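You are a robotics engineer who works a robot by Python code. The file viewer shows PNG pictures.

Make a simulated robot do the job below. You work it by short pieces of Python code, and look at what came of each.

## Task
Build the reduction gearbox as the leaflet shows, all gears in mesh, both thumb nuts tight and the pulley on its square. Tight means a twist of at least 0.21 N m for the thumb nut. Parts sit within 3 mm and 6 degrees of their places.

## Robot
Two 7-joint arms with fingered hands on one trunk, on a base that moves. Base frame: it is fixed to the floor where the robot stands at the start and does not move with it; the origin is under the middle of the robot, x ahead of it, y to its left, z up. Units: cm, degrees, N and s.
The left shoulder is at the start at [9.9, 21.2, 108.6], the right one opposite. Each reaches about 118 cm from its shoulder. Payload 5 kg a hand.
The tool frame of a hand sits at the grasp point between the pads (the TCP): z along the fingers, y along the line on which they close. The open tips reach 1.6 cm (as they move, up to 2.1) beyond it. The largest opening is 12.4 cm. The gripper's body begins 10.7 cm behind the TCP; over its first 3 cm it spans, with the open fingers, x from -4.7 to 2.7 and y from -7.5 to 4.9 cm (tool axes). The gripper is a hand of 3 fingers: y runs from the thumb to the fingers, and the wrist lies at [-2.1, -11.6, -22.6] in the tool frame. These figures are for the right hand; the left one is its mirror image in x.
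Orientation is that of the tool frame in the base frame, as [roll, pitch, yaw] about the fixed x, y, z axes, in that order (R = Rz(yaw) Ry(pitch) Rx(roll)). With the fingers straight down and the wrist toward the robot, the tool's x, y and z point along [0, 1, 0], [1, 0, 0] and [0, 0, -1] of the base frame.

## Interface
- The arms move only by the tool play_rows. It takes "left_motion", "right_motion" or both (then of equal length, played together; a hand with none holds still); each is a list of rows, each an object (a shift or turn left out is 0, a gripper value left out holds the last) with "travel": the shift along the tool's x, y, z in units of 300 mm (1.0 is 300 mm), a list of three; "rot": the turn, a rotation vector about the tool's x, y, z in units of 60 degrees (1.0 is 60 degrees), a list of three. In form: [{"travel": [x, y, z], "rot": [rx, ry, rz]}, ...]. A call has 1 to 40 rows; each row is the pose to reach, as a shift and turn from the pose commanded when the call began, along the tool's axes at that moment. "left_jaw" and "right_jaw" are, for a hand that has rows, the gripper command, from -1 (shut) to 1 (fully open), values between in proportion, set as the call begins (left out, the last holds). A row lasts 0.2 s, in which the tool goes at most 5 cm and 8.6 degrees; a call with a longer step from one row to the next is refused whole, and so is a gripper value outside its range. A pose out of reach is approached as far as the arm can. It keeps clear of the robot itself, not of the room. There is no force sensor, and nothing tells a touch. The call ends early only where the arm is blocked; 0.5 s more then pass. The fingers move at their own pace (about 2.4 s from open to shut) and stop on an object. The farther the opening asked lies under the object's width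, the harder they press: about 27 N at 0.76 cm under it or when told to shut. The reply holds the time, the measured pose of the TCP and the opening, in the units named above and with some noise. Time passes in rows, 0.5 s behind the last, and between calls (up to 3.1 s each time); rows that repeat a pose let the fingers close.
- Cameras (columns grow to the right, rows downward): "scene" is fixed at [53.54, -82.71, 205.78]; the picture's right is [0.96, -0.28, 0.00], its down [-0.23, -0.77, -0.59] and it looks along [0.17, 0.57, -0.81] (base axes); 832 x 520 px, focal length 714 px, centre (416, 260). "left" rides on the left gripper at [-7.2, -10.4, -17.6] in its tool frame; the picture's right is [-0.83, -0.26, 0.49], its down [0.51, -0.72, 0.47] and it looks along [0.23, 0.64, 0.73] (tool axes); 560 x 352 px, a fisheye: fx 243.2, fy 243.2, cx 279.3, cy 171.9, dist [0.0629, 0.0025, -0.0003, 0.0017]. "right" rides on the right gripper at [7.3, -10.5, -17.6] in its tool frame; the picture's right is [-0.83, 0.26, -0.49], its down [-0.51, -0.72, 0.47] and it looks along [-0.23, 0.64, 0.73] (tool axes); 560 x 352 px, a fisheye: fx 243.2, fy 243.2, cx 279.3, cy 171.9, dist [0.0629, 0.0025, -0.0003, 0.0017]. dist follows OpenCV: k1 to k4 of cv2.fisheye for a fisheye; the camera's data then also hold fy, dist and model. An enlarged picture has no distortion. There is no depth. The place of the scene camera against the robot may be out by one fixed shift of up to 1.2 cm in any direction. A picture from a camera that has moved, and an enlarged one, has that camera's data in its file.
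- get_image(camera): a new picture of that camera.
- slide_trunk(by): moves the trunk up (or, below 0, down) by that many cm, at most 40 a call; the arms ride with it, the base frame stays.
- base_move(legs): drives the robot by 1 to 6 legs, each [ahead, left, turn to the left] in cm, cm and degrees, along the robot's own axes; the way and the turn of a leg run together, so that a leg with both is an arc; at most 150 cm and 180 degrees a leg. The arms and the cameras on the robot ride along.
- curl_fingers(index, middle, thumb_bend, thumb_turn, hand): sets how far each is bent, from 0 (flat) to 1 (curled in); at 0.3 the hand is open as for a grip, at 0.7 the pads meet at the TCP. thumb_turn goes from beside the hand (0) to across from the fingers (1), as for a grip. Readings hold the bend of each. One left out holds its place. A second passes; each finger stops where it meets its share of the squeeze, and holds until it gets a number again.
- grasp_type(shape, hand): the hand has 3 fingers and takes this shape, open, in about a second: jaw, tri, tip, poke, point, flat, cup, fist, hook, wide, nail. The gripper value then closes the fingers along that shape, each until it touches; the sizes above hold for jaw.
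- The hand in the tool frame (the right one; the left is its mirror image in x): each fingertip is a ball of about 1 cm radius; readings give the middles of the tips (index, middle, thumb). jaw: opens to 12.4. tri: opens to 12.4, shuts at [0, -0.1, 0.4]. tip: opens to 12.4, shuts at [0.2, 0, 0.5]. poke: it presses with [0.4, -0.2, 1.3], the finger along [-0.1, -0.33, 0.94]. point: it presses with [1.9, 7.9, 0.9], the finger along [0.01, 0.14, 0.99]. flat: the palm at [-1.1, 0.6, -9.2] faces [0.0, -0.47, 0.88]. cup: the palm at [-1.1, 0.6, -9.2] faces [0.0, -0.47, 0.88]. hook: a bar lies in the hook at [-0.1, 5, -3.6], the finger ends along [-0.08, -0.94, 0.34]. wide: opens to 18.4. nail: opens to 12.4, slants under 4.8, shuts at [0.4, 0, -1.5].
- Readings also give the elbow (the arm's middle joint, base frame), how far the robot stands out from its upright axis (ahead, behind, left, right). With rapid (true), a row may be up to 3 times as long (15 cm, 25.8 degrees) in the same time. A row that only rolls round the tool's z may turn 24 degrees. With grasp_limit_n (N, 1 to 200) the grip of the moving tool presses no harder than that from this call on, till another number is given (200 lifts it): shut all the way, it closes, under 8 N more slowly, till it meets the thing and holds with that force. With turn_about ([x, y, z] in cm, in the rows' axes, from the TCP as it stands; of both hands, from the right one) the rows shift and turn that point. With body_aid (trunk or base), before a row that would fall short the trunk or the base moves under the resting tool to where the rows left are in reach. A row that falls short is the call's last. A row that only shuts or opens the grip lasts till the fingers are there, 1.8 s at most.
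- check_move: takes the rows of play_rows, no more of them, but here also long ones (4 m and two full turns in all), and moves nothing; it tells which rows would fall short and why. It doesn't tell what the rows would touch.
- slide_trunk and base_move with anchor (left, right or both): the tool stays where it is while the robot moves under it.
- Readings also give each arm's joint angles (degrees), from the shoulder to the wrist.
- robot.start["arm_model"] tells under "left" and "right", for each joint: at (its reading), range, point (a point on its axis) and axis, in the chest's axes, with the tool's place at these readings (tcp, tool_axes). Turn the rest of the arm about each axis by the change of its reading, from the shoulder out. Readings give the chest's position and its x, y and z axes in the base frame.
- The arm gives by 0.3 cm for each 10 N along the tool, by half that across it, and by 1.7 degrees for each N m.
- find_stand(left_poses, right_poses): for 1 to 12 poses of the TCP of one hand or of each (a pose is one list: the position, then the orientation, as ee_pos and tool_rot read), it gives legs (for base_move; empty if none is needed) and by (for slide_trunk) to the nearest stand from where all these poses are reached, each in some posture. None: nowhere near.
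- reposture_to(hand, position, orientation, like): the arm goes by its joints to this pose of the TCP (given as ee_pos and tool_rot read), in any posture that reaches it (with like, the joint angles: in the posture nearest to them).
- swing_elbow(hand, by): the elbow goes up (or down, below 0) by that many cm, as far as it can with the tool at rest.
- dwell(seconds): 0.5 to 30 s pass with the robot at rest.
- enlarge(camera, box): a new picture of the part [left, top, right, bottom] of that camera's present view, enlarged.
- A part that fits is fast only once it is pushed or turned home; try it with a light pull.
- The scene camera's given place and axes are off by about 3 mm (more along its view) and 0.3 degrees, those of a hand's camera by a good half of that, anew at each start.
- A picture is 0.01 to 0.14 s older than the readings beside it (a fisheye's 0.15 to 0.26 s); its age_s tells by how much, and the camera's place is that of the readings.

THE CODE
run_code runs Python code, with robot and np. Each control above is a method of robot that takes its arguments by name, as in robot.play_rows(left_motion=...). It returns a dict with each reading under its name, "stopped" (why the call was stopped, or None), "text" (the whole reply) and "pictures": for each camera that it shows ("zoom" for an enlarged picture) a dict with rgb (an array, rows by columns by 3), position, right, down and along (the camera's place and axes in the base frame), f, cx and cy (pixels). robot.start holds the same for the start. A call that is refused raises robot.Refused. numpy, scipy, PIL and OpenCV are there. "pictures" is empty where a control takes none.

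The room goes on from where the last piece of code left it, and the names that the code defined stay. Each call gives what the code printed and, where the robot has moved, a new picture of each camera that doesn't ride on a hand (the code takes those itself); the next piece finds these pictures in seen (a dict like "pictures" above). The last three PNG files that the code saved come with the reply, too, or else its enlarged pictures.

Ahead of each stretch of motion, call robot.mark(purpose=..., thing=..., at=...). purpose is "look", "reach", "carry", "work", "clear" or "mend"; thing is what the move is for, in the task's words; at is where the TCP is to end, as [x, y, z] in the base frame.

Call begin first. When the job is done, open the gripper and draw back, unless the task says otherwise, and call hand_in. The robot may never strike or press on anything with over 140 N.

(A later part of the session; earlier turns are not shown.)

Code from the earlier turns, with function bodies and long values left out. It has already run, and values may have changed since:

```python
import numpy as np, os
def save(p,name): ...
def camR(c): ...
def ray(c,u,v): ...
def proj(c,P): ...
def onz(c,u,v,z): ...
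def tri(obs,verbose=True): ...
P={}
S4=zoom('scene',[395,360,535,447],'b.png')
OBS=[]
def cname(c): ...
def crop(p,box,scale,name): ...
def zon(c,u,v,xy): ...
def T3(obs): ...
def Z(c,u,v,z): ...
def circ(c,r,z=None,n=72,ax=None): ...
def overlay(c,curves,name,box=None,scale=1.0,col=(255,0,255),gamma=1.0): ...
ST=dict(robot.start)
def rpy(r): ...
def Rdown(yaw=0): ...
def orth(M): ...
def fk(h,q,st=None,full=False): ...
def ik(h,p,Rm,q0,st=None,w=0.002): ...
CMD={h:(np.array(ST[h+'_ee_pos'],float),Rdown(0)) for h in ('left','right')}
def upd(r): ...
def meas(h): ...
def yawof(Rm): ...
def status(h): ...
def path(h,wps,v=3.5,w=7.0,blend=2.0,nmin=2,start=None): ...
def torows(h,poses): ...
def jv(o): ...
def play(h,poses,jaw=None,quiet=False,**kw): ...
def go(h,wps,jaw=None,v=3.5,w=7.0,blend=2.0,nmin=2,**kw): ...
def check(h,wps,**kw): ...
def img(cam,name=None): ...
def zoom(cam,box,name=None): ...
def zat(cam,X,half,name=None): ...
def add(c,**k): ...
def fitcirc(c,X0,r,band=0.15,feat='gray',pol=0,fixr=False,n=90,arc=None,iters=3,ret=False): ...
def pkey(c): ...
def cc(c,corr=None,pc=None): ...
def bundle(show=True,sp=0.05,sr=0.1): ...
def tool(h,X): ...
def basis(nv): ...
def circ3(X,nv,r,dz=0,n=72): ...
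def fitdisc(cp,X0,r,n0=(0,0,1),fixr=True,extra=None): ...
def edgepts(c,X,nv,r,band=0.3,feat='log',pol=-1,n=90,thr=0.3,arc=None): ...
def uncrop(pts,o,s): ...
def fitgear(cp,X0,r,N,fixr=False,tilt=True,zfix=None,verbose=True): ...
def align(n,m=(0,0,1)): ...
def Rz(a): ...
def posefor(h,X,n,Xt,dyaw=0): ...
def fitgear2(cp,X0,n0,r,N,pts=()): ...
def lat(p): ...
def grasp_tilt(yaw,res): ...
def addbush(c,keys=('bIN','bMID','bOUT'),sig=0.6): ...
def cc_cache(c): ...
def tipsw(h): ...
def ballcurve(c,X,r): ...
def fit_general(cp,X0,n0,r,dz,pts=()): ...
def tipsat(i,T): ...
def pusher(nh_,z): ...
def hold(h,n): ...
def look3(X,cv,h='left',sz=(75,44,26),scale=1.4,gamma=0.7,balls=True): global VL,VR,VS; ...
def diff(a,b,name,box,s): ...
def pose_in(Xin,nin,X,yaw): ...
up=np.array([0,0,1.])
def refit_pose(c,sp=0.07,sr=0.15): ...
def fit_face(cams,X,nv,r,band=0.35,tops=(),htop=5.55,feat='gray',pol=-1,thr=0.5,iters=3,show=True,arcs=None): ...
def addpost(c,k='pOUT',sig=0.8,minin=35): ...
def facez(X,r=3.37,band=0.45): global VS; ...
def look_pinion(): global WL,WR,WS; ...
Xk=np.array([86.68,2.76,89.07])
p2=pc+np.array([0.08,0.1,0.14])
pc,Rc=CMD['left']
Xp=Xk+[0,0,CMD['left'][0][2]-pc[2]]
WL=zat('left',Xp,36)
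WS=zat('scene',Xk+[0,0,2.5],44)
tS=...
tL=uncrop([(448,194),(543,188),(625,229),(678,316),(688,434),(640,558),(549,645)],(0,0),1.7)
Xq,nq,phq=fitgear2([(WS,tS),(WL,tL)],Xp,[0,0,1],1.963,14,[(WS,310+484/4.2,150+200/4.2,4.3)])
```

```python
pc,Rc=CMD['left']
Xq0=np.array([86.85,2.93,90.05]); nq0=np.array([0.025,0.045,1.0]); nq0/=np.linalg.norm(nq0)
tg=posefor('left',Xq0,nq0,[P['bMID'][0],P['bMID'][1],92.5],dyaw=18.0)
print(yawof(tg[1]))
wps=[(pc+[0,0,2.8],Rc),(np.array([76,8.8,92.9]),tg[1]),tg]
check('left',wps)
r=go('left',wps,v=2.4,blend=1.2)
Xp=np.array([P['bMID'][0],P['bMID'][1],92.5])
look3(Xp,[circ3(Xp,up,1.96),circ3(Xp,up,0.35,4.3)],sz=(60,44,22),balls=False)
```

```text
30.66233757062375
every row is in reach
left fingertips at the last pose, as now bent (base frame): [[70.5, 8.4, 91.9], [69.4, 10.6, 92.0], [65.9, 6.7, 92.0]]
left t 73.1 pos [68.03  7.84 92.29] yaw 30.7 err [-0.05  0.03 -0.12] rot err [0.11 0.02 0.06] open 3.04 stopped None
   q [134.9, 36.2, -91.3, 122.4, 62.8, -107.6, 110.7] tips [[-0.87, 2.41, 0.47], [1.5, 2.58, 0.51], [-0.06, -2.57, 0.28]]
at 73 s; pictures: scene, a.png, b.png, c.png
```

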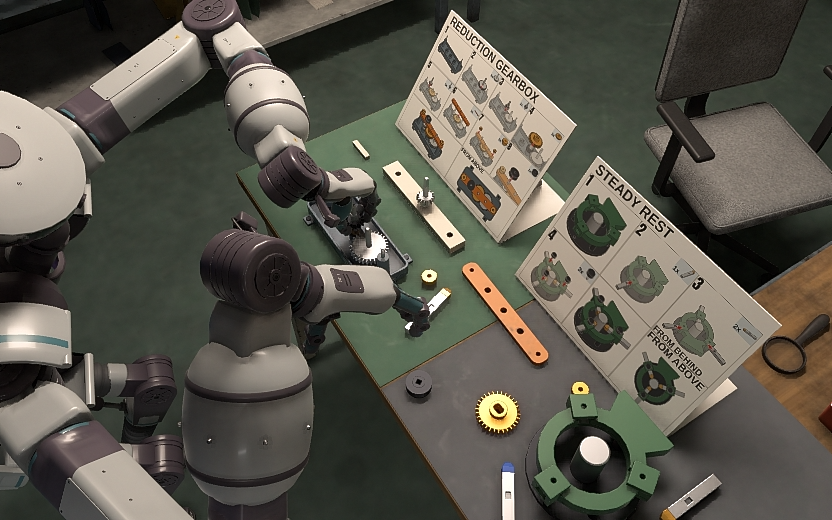

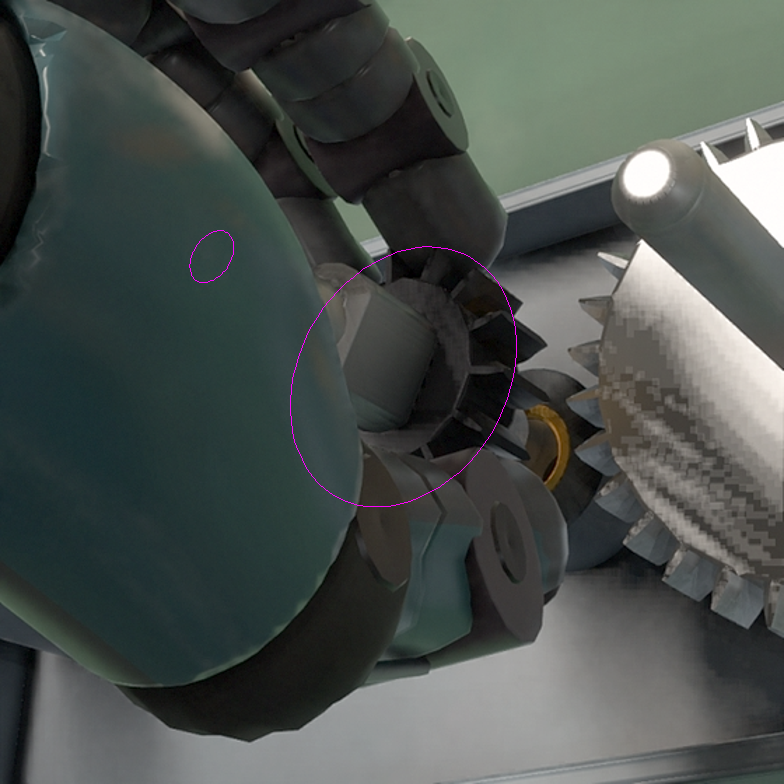

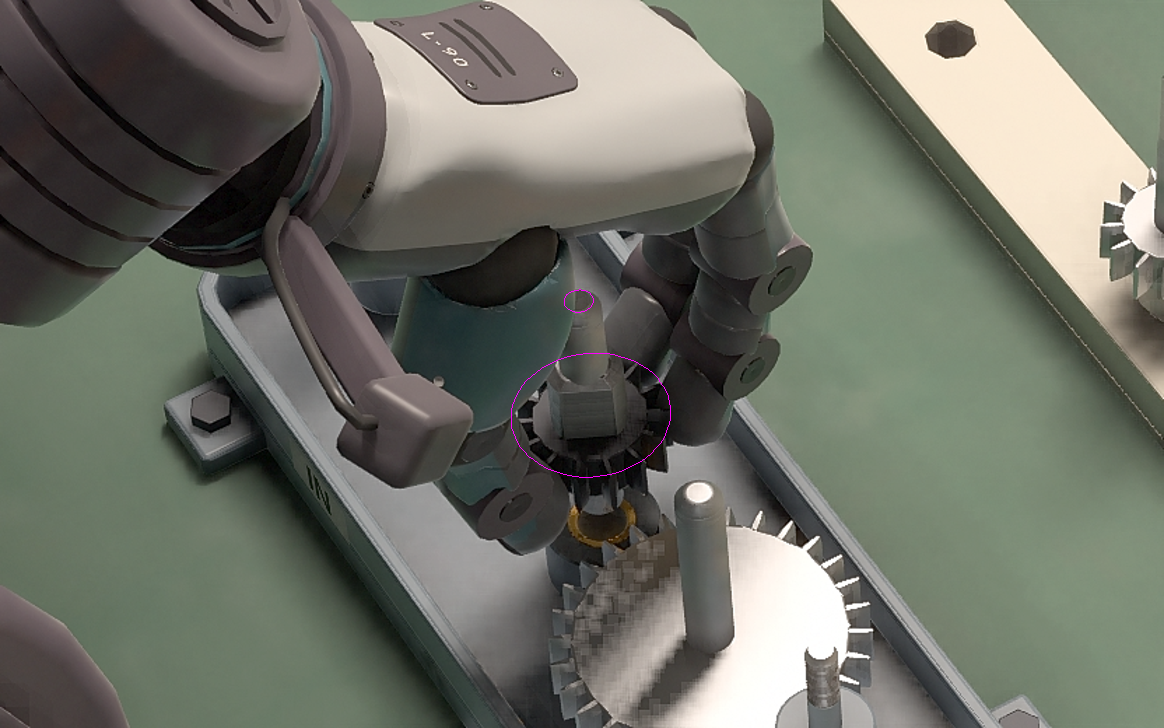

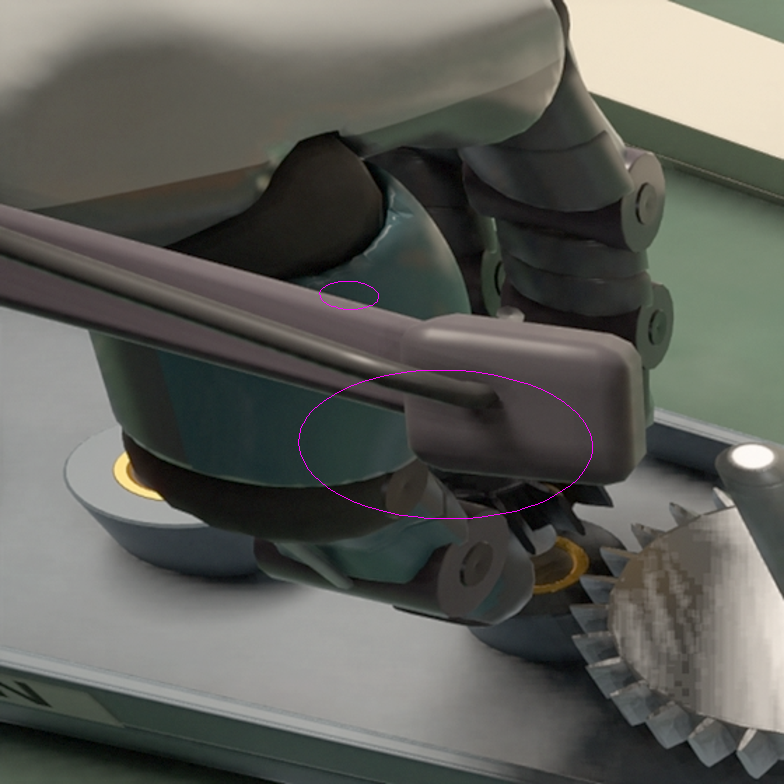

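```python
WL=zat('left',Xp-[0,0,2.0],40); WS=zat('scene',Xp-[0,0,0.5],44)
cv=[circ3(Xp,up,1.963),circ3(Xp,up,0.35,4.3),circ3(Xp,up,0.6,-3.15),(circ(P['bMID'],0.85),(0,255,255))]
overlay(WL,cv,'a.png',scale=1.8,gamma=0.5)
overlay(WS,cv,'b.png',(330,150,520,380),4.5,gamma=0.5)
WL2=zat('left',[P['bOUT'][0],P['bOUT'][1],91],60); overlay(WL2,[circ(P['bOUT'],3.98,89.68),circ(P['pOUT'],1.2)],'c.png',scale=1.6,gamma=0.7)
```

```text
at 73 s; pictures: a.png, b.png, c.png
```

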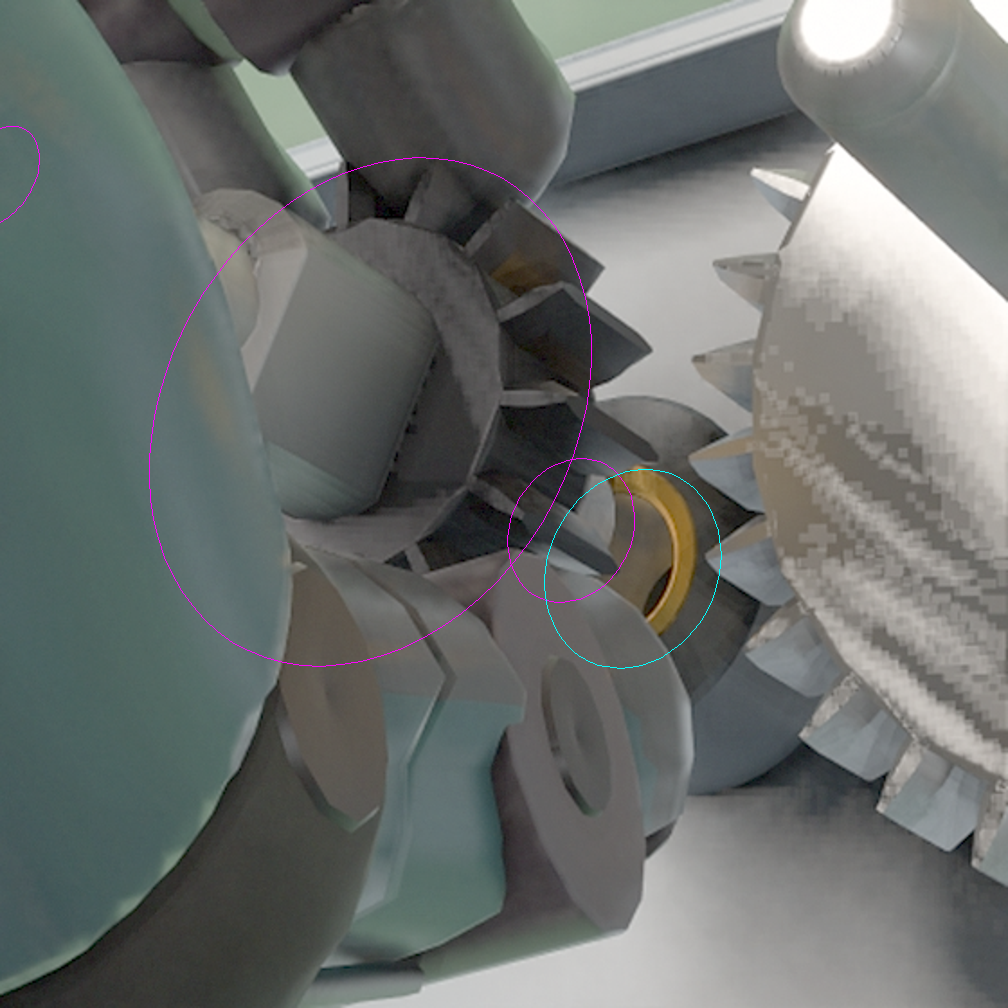

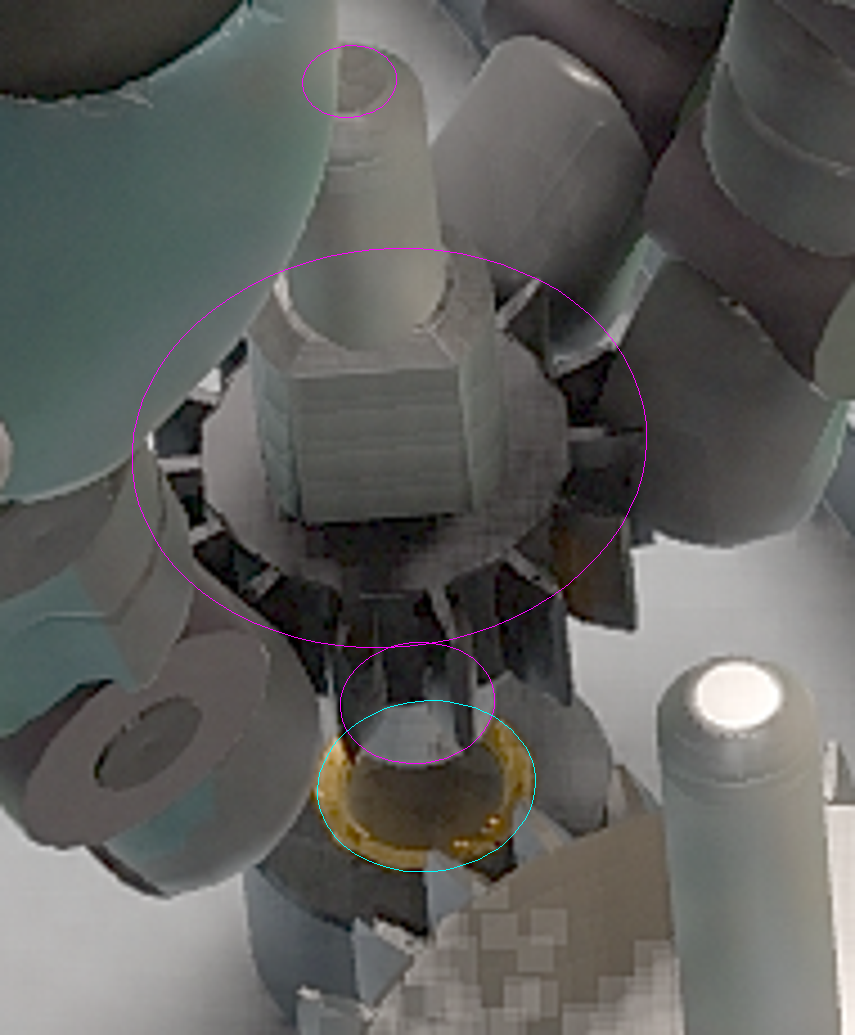

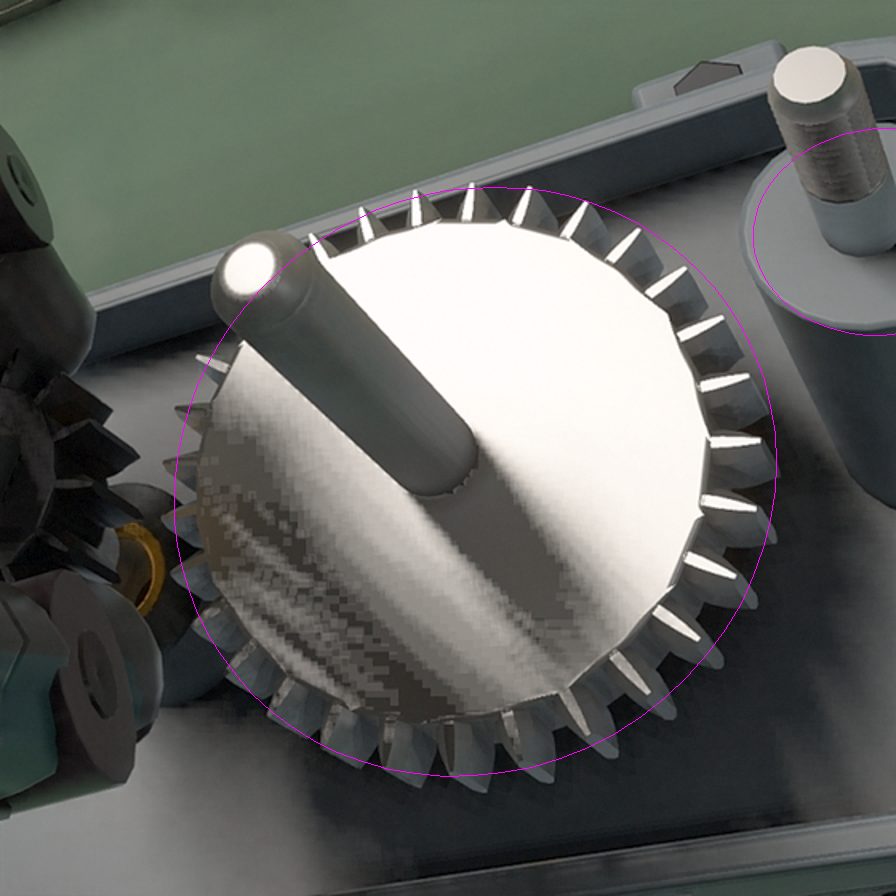

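```python
tb=uncrop([(311,235),(362,208),(416,190),(472,183),(530,187),(586,202),(639,229),(686,268),(723,319),(748,377),(760,441),(756,508),(735,575),(699,640),(647,693),(586,737),(197,357),(175,408),(164,462),(162,519),(171,574),(193,628),(226,675),(267,712),(321,740),(381,759),(447,762)],(0,0),1.6)
Xb,nb,phb,rb=fitgear([(WL2,tb)],[P['bOUT'][0],P['bOUT'][1],89.68],3.977,30,fixr=True,tilt=False,zfix=89.68)
P['bigC']=np.array([P['bOUT'][0],P['bOUT'][1],89.68]); uv=proj(cc(WL2),Xb); OBS.append((WL2,'bigC',uv[0],uv[1],0.5))
add(WL2,sOUT=(809/1.6,75/1.6)); addpost(WL2)
X,rr,ni=fitcirc(WL,P['bMID']+[-0.05,0.15,0],0.85,0.2,'brass',-1,fixr=True,arc=(-150,-20)); print(X-P['bMID'],ni); uv=proj(cc(WL),X); OBS.append((WL,'bMID',uv[0],uv[1],1.5))
refit_pose(WL)
Xb,nb,phb,rb=fitgear([(WL2,tb)],[P['bOUT'][0],P['bOUT'][1],89.68],3.977,30,fixr=True,tilt=False,zfix=89.68)
tL=uncrop([(346,162),(432,163),(511,200),(563,284),(568,396),(519,517)],(0,0),1.8)
tS=uncrop([(538,281),(610,345),(640,432),(622,522),(555,593),(450,637),(335,643),(245,597),(192,537)],(330,150),4.5)
Xq,nq,phq=fitgear2([(WS,tS),(WL,tL)],Xp,[0,0,1],1.963,14,[(WS,330+357/4.5,150+79/4.5,4.3)])
for z in (92.3,92.5):
    fitgear([(WL,tL)],Xp,1.963,14,fixr=True,tilt=False,zfix=z); fitgear([(WS,tS)],Xp,1.963,14,fixr=True,tilt=False,zfix=z)
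print(P['bMID'])
cv=[circ3(Xq,nq,1.963),circ3(Xq,nq,0.35,4.3),circ3(Xq,nq,0.6,-3.15),circ3(Xq,nq,0.45,-3.3),(circ(P['bMID'],0.85),(0,255,255))]
overlay(WL,cv,'a.png',scale=1.8,gamma=0.5)
overlay(WS,cv,'b.png',(330,150,520,380),4.5,gamma=0.5)
```

```text
N 30 centre [69.55  3.23 89.68] tilt [0. 0.] phase 8.8 r 3.977 rms px 1.35
left pOUT [0.11 0.01 0.  ] 1.287 30
[0.03 0.24 0.  ] 79
pose left 3 corr [0.11 0.05 0.01 0.   0.19 0.03] res [-0.2  0.1  0.1  0.3  0.6 -0.4]
N 30 centre [69.49  3.04 89.68] tilt [0. 0.] phase 8.8 r 3.977 rms px 1.36
centre [67.95  8.27 92.54] n [0.021, -0.003, 1.0] tilt 1.2 az -8.3 phase 14.3 rms 1.92
N 14 centre [68.03  8.42 92.3 ] tilt [0. 0.] phase 14.3 r 1.963 rms px 1.50
N 14 centre [68.01  8.48 92.3 ] tilt [0. 0.] phase 13.2 r 1.963 rms px 2.12
N 14 centre [67.95  8.28 92.5 ] tilt [-0.  0.] phase 14.4 r 1.963 rms px 1.45
N 14 centre [67.98  8.32 92.5 ] tilt [-0.  0.] phase 13.2 r 1.963 rms px 2.17
[67.98  8.31 88.3 ]
at 73 s; pictures: a.png, b.png
```

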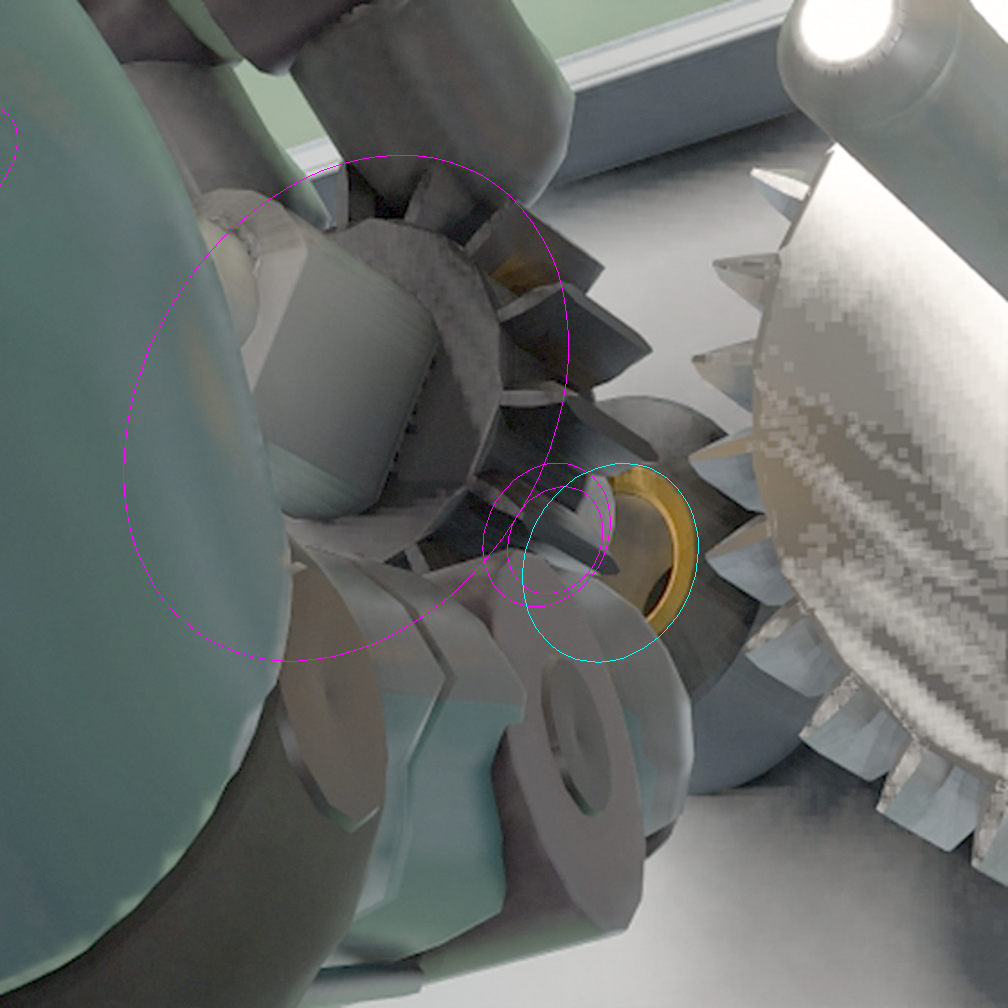

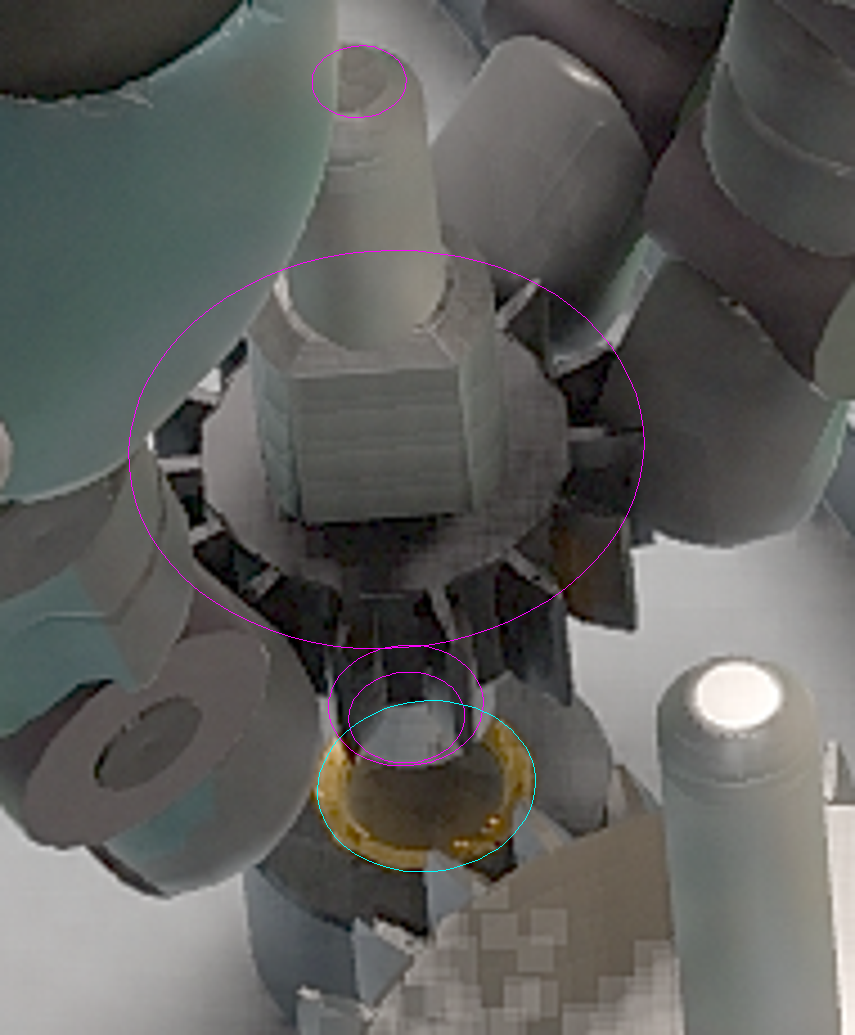

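```python
Xq=np.array([67.95,8.30,92.5]); nq=np.array([0.008,0,1.0])
tg=posefor('left',Xq,nq,[P['bMID'][0],P['bMID'][1],91.95],dyaw=2.0)
robot.mark(purpose='carry',thing='middle shaft into the middle bush',at=(tg[0]-[0,0,1.25]).tolist())
r=go('left',[tg,(tg[0]-[0,0,0.75],tg[1])],v=0.45,w=1.5,blend=0.1)
Xp=np.array([P['bMID'][0],P['bMID'][1],91.2])
WL=zat('left',Xp-[0,0,1.0],40); WS=zat('scene',Xp+[0,0,0.8],44)
cv=[circ3(Xp,up,1.963),circ3(Xp,up,0.35,4.3),circ3(Xp,up,0.6,-3.15),(circ(P['bMID'],0.85),(0,255,255))]
overlay(WL,cv,'a.png',scale=1.8,gamma=0.5)
overlay(WS,cv,'b.png',(330,150,520,380),4.5,gamma=0.5)
```

```text
left t 74.6 pos [68.14  7.98 91.1 ] yaw 32.6 err [ 0.01  0.15 -0.01] rot err [-0.28  0.13 -0.04] open 3.04 stopped None
   q [139.1, 35.3, -98.6, 122.2, 64.6, -103.6, 115.6] tips [[-0.87, 2.41, 0.47], [1.5, 2.58, 0.51], [-0.06, -2.57, 0.28]]
at 75 s; pictures: scene, a.png, b.png
```

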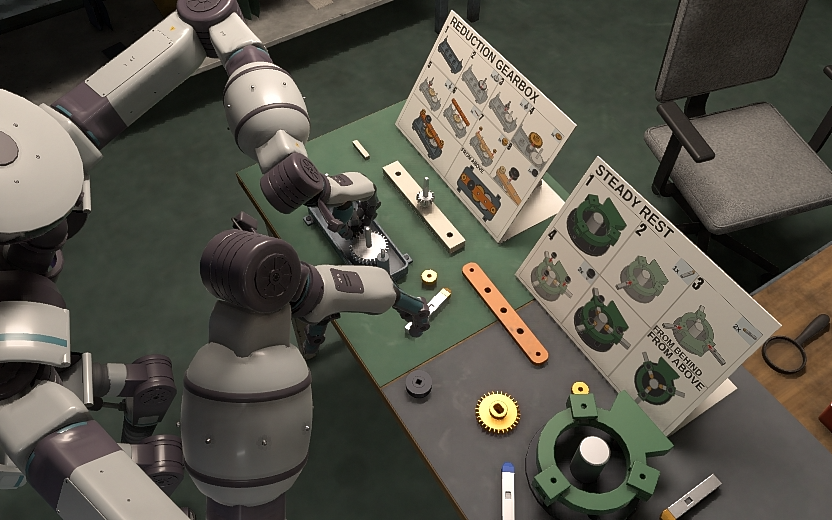

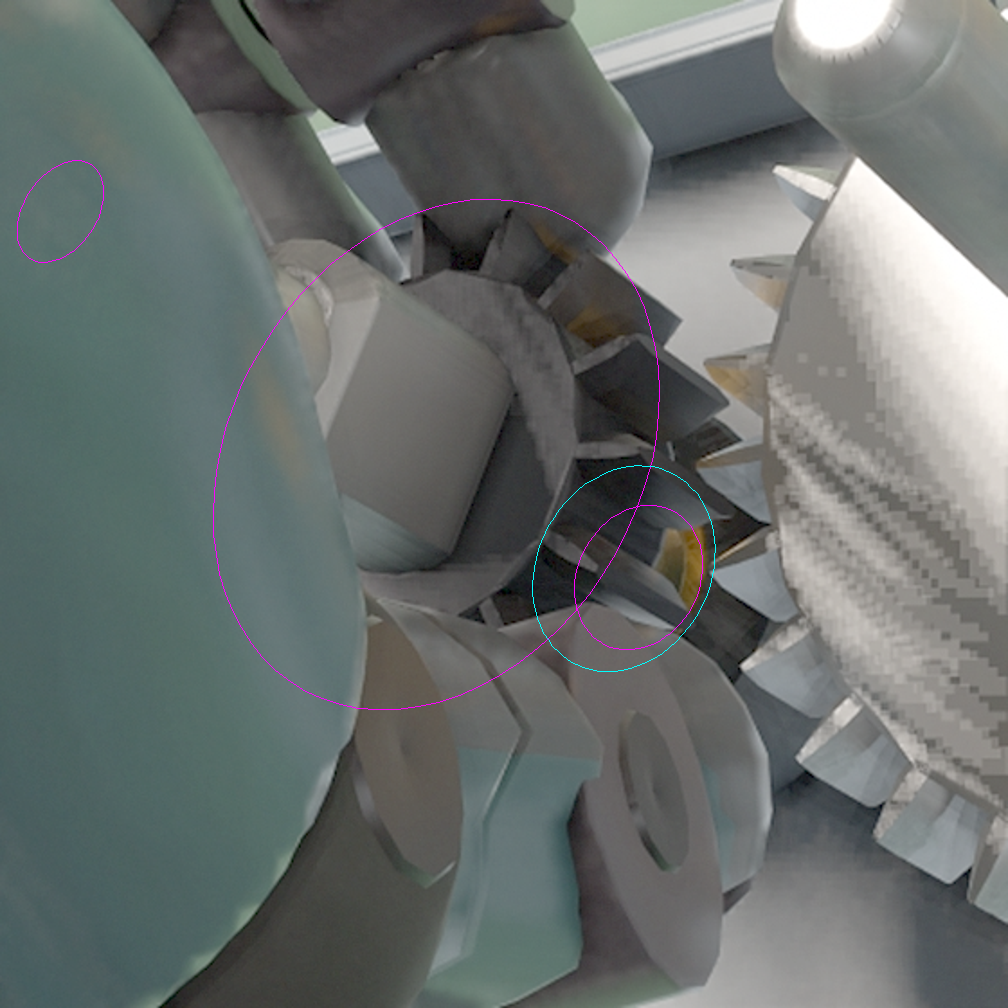

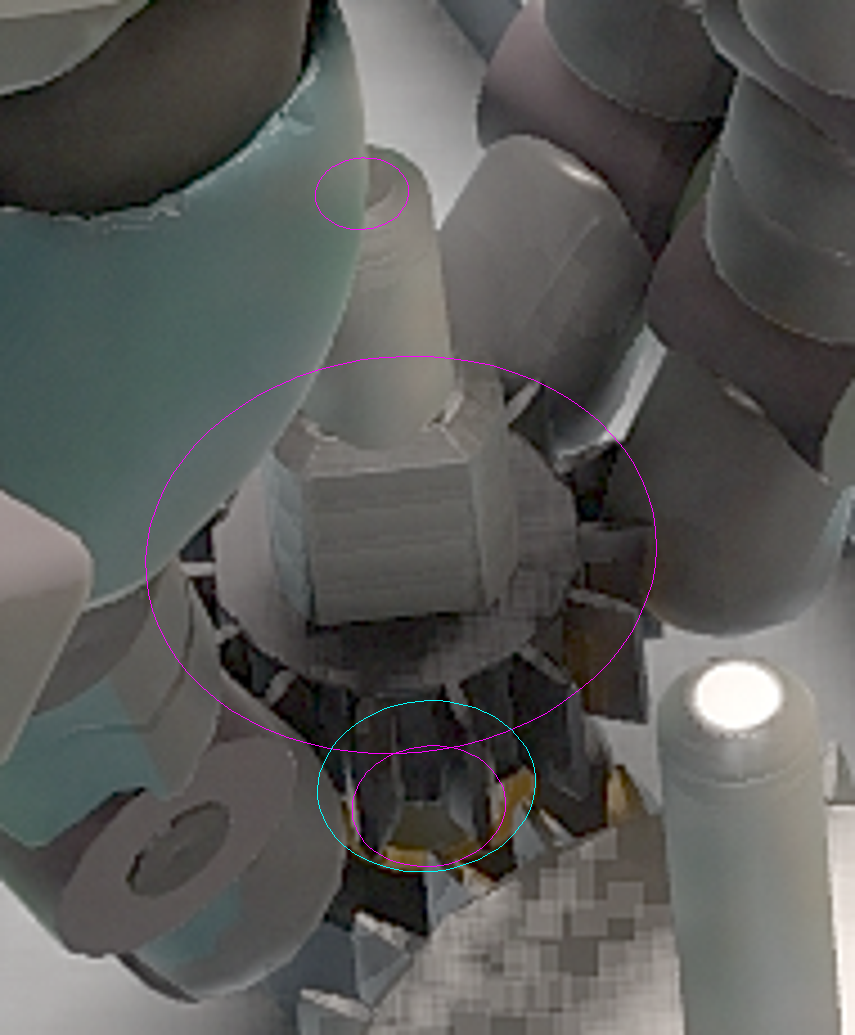

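```python
pc,Rc=CMD['left']
r=go('left',[(pc+[0,-0.02,-0.65],Rc)],v=0.4)
Xp=np.array([P['bMID'][0],P['bMID'][1],90.6])
WL=zat('left',Xp-[0,0,0.6],40); WS=zat('scene',Xp+[0,0,1.4],44)
cv=[circ3(Xp,up,1.963),circ3(Xp,up,0.35,4.3)]
overlay(WL,cv,'a.png',scale=1.8,gamma=0.5)
overlay(WS,cv,'b.png',(330,150,520,380),4.5,gamma=0.5)
```

```text
left t 75.7 pos [68.05  7.95 90.5 ] yaw 32.7 err [-0.08  0.14  0.04] rot err [-0.28  0.13  0.06] open 3.04 stopped None
   q [138.5, 35.2, -98.8, 122.2, 64.0, -103.4, 115.8] tips [[-0.87, 2.41, 0.47], [1.5, 2.58, 0.51], [-0.06, -2.57, 0.28]]
at 76 s; pictures: scene, a.png, b.png
```

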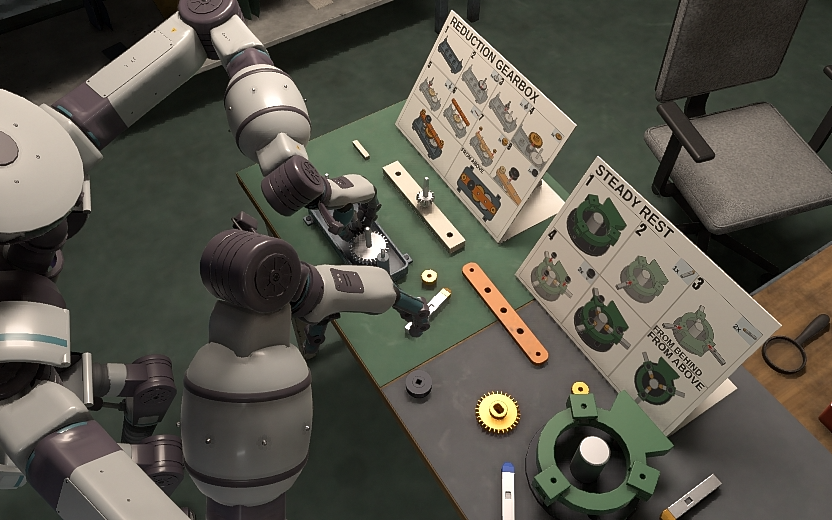

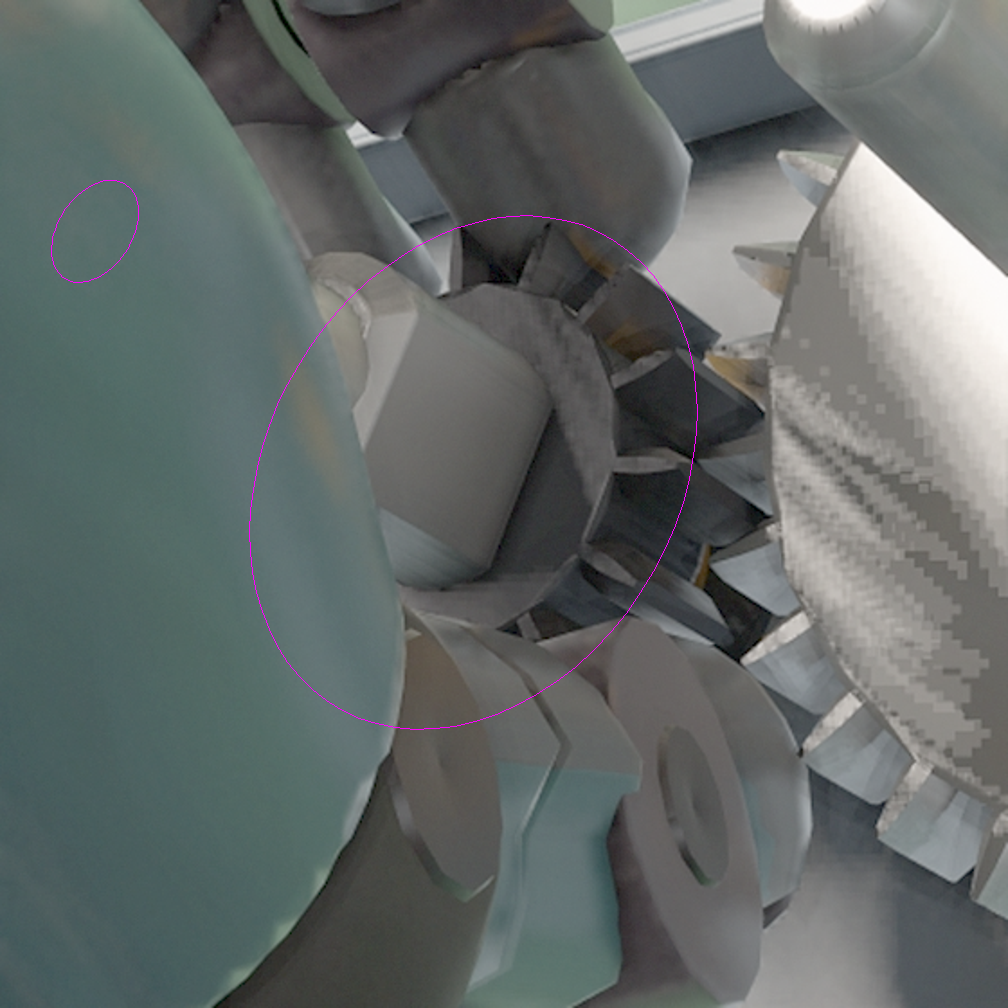

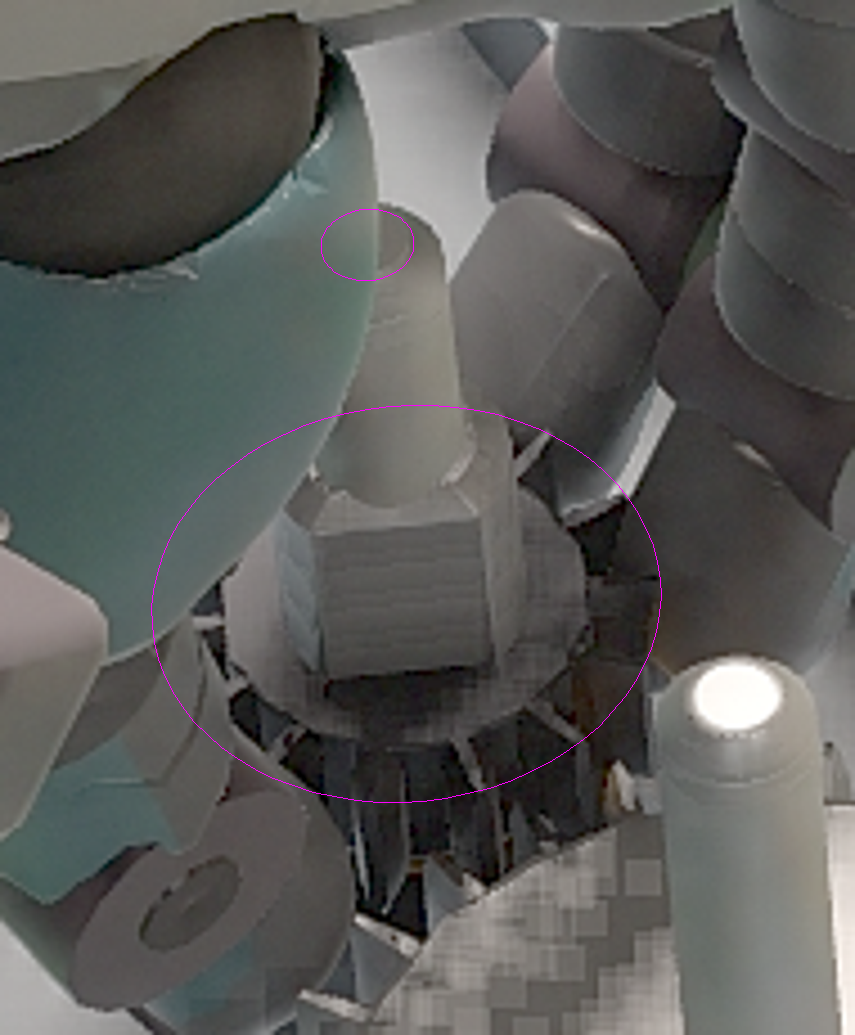

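```python
pc,Rc=CMD['left']
robot.mark(purpose='clear',thing='middle shaft',at=(pc+[0,0,8]).tolist())
r=play('left',hold('left',2),jaw=jv(4.8))
Xp=np.array([P['bMID'][0],P['bMID'][1],89.92])
WL=zat('left',Xp,40); WS=zat('scene',Xp+[0,0,2.1],44)
cv=[circ3(Xp,up,1.963),circ3(Xp,up,0.35,4.3)]
overlay(WL,cv,'a.png',scale=1.8,gamma=0.5)
overlay(WS,cv,'b.png',(330,150,520,380),4.5,gamma=0.5)
BR=zat('right',P['brass'],22); overlay(BR,[],'c.png',scale=1.7,gamma=0.7)
```

```text
left t 77.3 pos [68.07  7.96 90.55] yaw 32.8 err [-0.06  0.15  0.09] rot err [-0.22  0.04  0.15] open 4.78 stopped None
   q [138.6, 35.2, -98.8, 122.2, 64.0, -103.5, 115.8] tips [[-0.89, 3.39, 0.55], [1.5, 3.38, 0.6], [-0.03, -3.5, 0.36]]
at 77 s; pictures: scene, a.png, b.png, c.png
```

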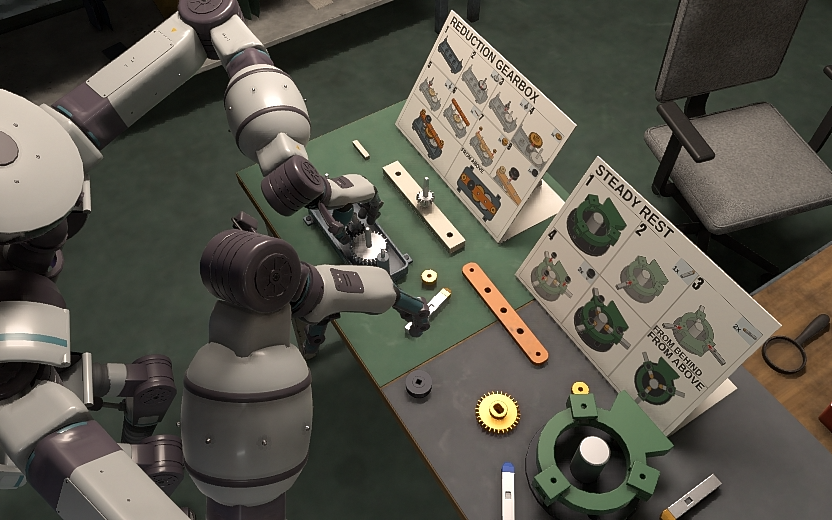

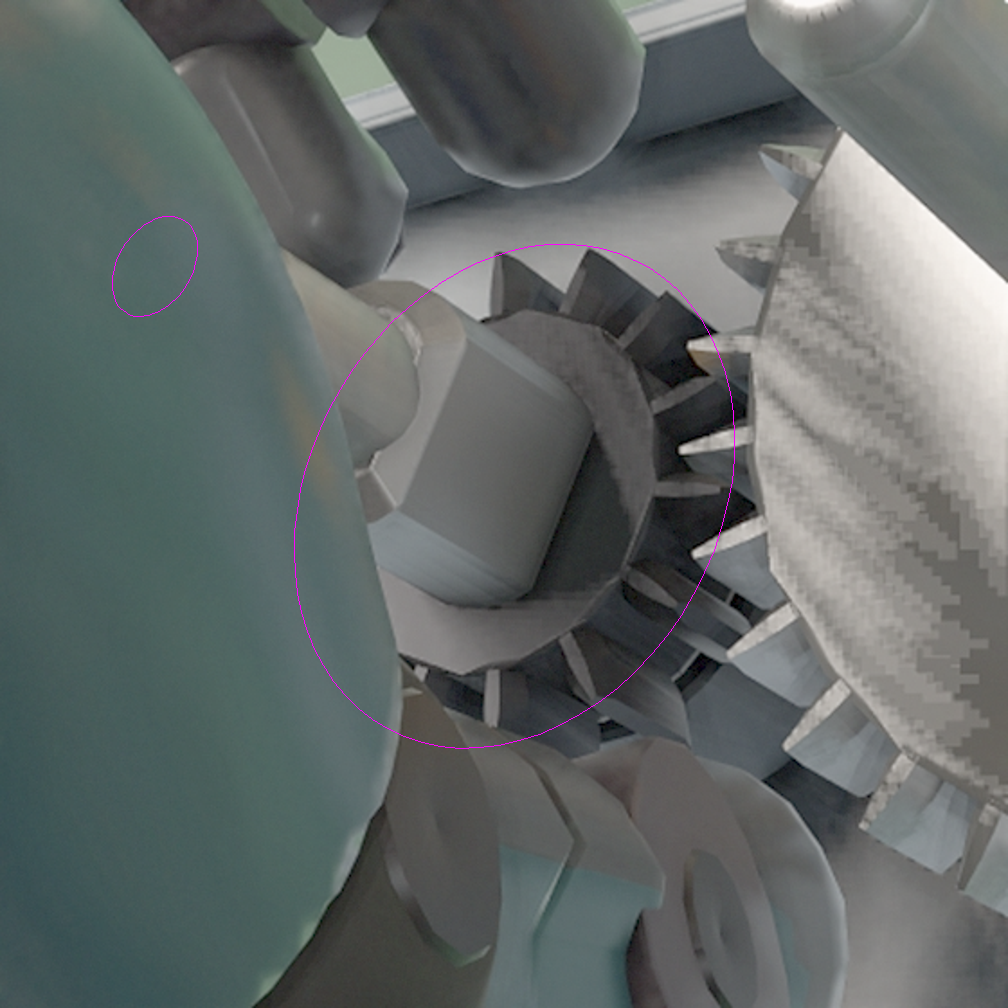

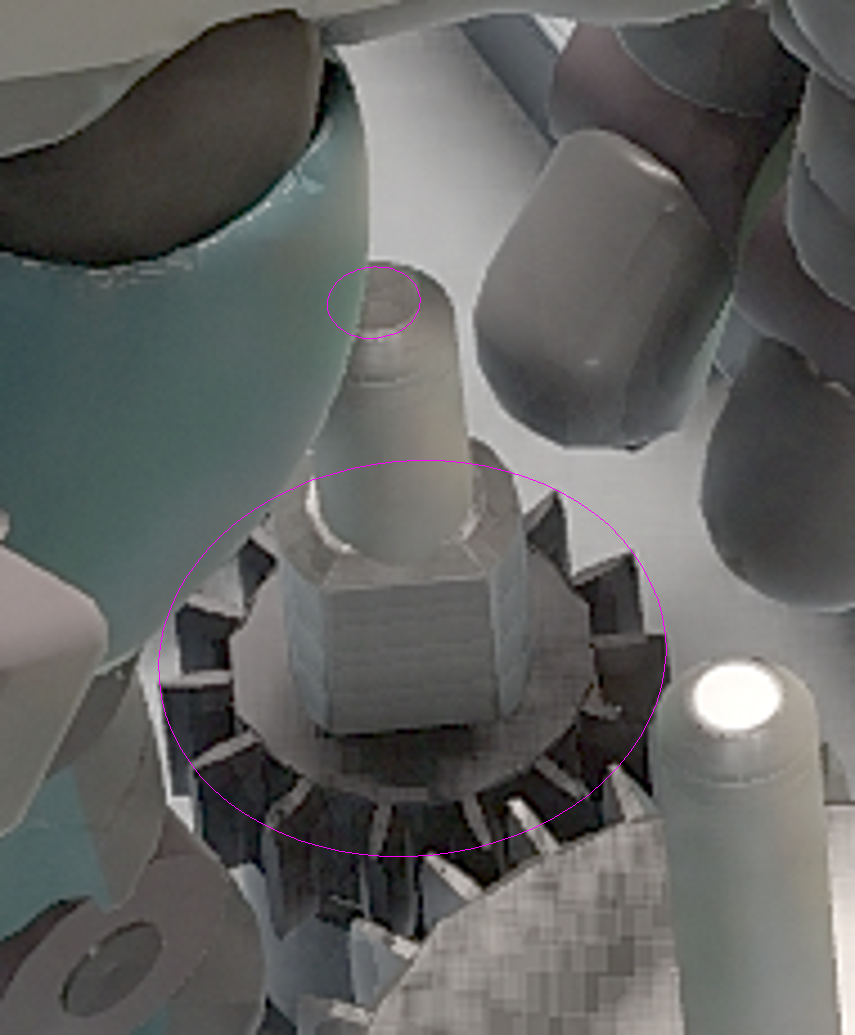

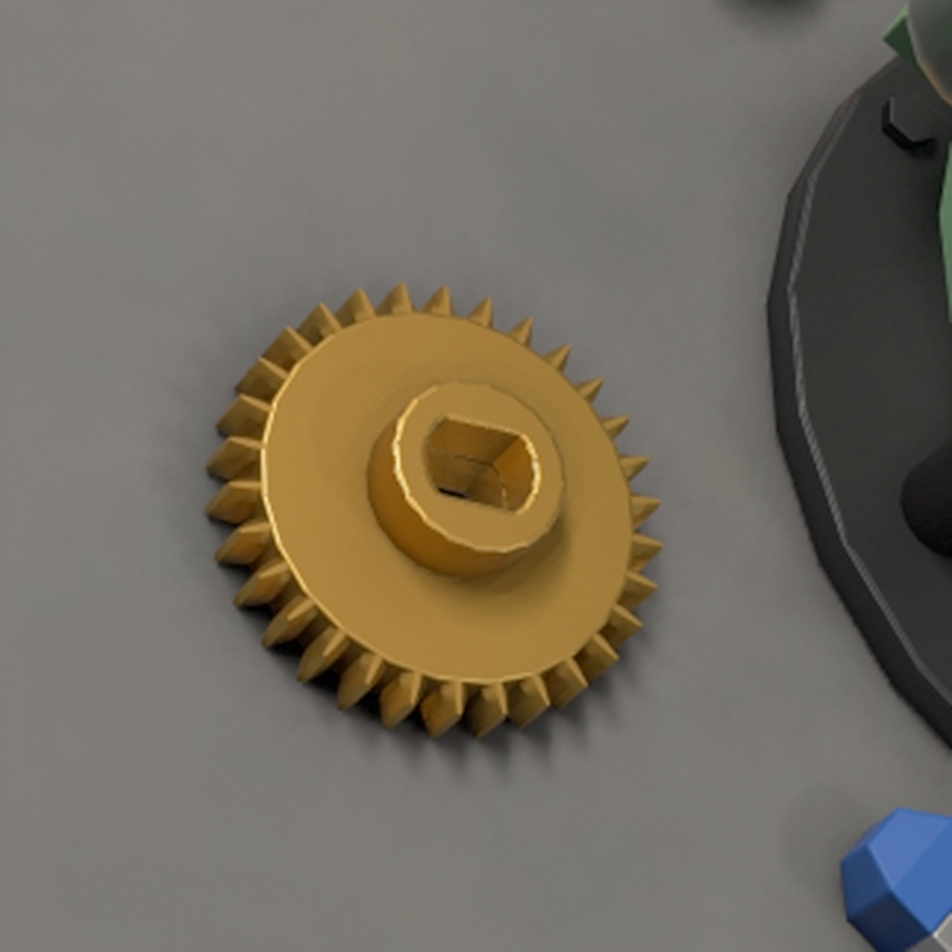

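```python
for c,pp in ((WS,uncrop([(330,733),(497,720)],(330,150),4.5)),(WL,uncrop([(530,592),(592,430)],(0,0),1.8))):
    a=[Z(c,*p,89.93) for p in pp]; d=a[1]-a[0]; print('flat dir',np.degrees(np.arctan2(d[1],d[0]))%180)
tS=uncrop([(556,492),(632,552),(664,636),(584,797),(488,844),(375,852),(273,822),(193,770),(162,688),(177,605)],(330,150),4.5)
fitgear([(WS,tS)],Xp,1.963,14,fixr=True,tilt=False,zfix=89.93)
tS=[(607,185),(635,188),(662,198),(687,211),(708,228),(725,248),(738,273),(745,298),(746,324),(742,351),(732,375),(716,397),(695,414),(671,426),(644,432),(616,434),(588,431),(561,423),(537,409),(515,392),(498,369),(485,344),(479,318),(479,291),(484,265),(496,241),(511,221),(531,205),(555,194),(581,187)]
tR=uncrop([(402,284),(445,288),(490,298),(531,318),(569,345),(602,379),(628,416),(647,457),(658,500),(661,544),(657,586),(641,624),(618,657),(587,684),(549,703),(505,713),(459,713)],(0,0),1.7)
Xb,nb,phb,rb=fitgear([(S4,tS),(BR,tR)],[82.7,-36.8,86.4],3.98,30,tilt=False)
print('hub top',zon(S4,615.5,290,Xb),zon(BR,482/1.7,467/1.7,Xb))
X,rr,ni=fitcirc(S4,[Xb[0],Xb[1],87.5],1.55,0.25,'log',0); print(X,rr,ni)
for c,pp in ((S4,[(582,286),(609,318)]),(S4,[(621,259),(649,292)]),(BR,uncrop([(445,417),(521,435)],(0,0),1.7)),(BR,uncrop([(440,490),(515,512)],(0,0),1.7))):
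    a=[Z(c,*p,87.5) for p in pp]; d=a[1]-a[0]; nn=np.array([-d[1],d[0],0])/np.linalg.norm(d); print('hole flat dir %.1f dist %.2f'%(np.degrees(np.arctan2(d[1],d[0]))%180,np.dot(a[0]-Xb,nn)))
print('teeth bottom',zon(S4,614,449,Z(S4,616,434,Xb[2])))
SR=zat('scene',[90,-45,88],70); overlay(SR,[],'a.png',scale=1.3,gamma=0.7)
overlay(S4,[circ(Xb,rb),circ(Xb,1.55,87.5)],'b.png',(460,160,770,470),3,gamma=1.0)
```

```text
flat dir 169.05927353518626
flat dir 170.89733630469902
N 14 centre [67.99  8.26 89.93] tilt [0. 0.] phase 16.4 r 1.963 rms px 0.77
N 30 centre [ 82.7  -36.87  86.43] tilt [-0.  0.] phase 11.5 r 3.990 rms px 0.93
hub top (np.float64(87.67657693562975), np.float64(0.026000031149659573)) (np.float64(87.63421675814928), np.float64(0.04378536534573998))
[ 82.74 -36.8   87.5 ] 1.5739993058045454 74
hole flat dir 109.2 dist -0.68
hole flat dir 109.1 dist 0.82
hole flat dir 108.4 dist 0.82
hole flat dir 104.6 dist -0.59
teeth bottom (np.float64(85.32951033431422), np.float64(0.04606609724061509))
at 77 s; pictures: a.png, b.png
```

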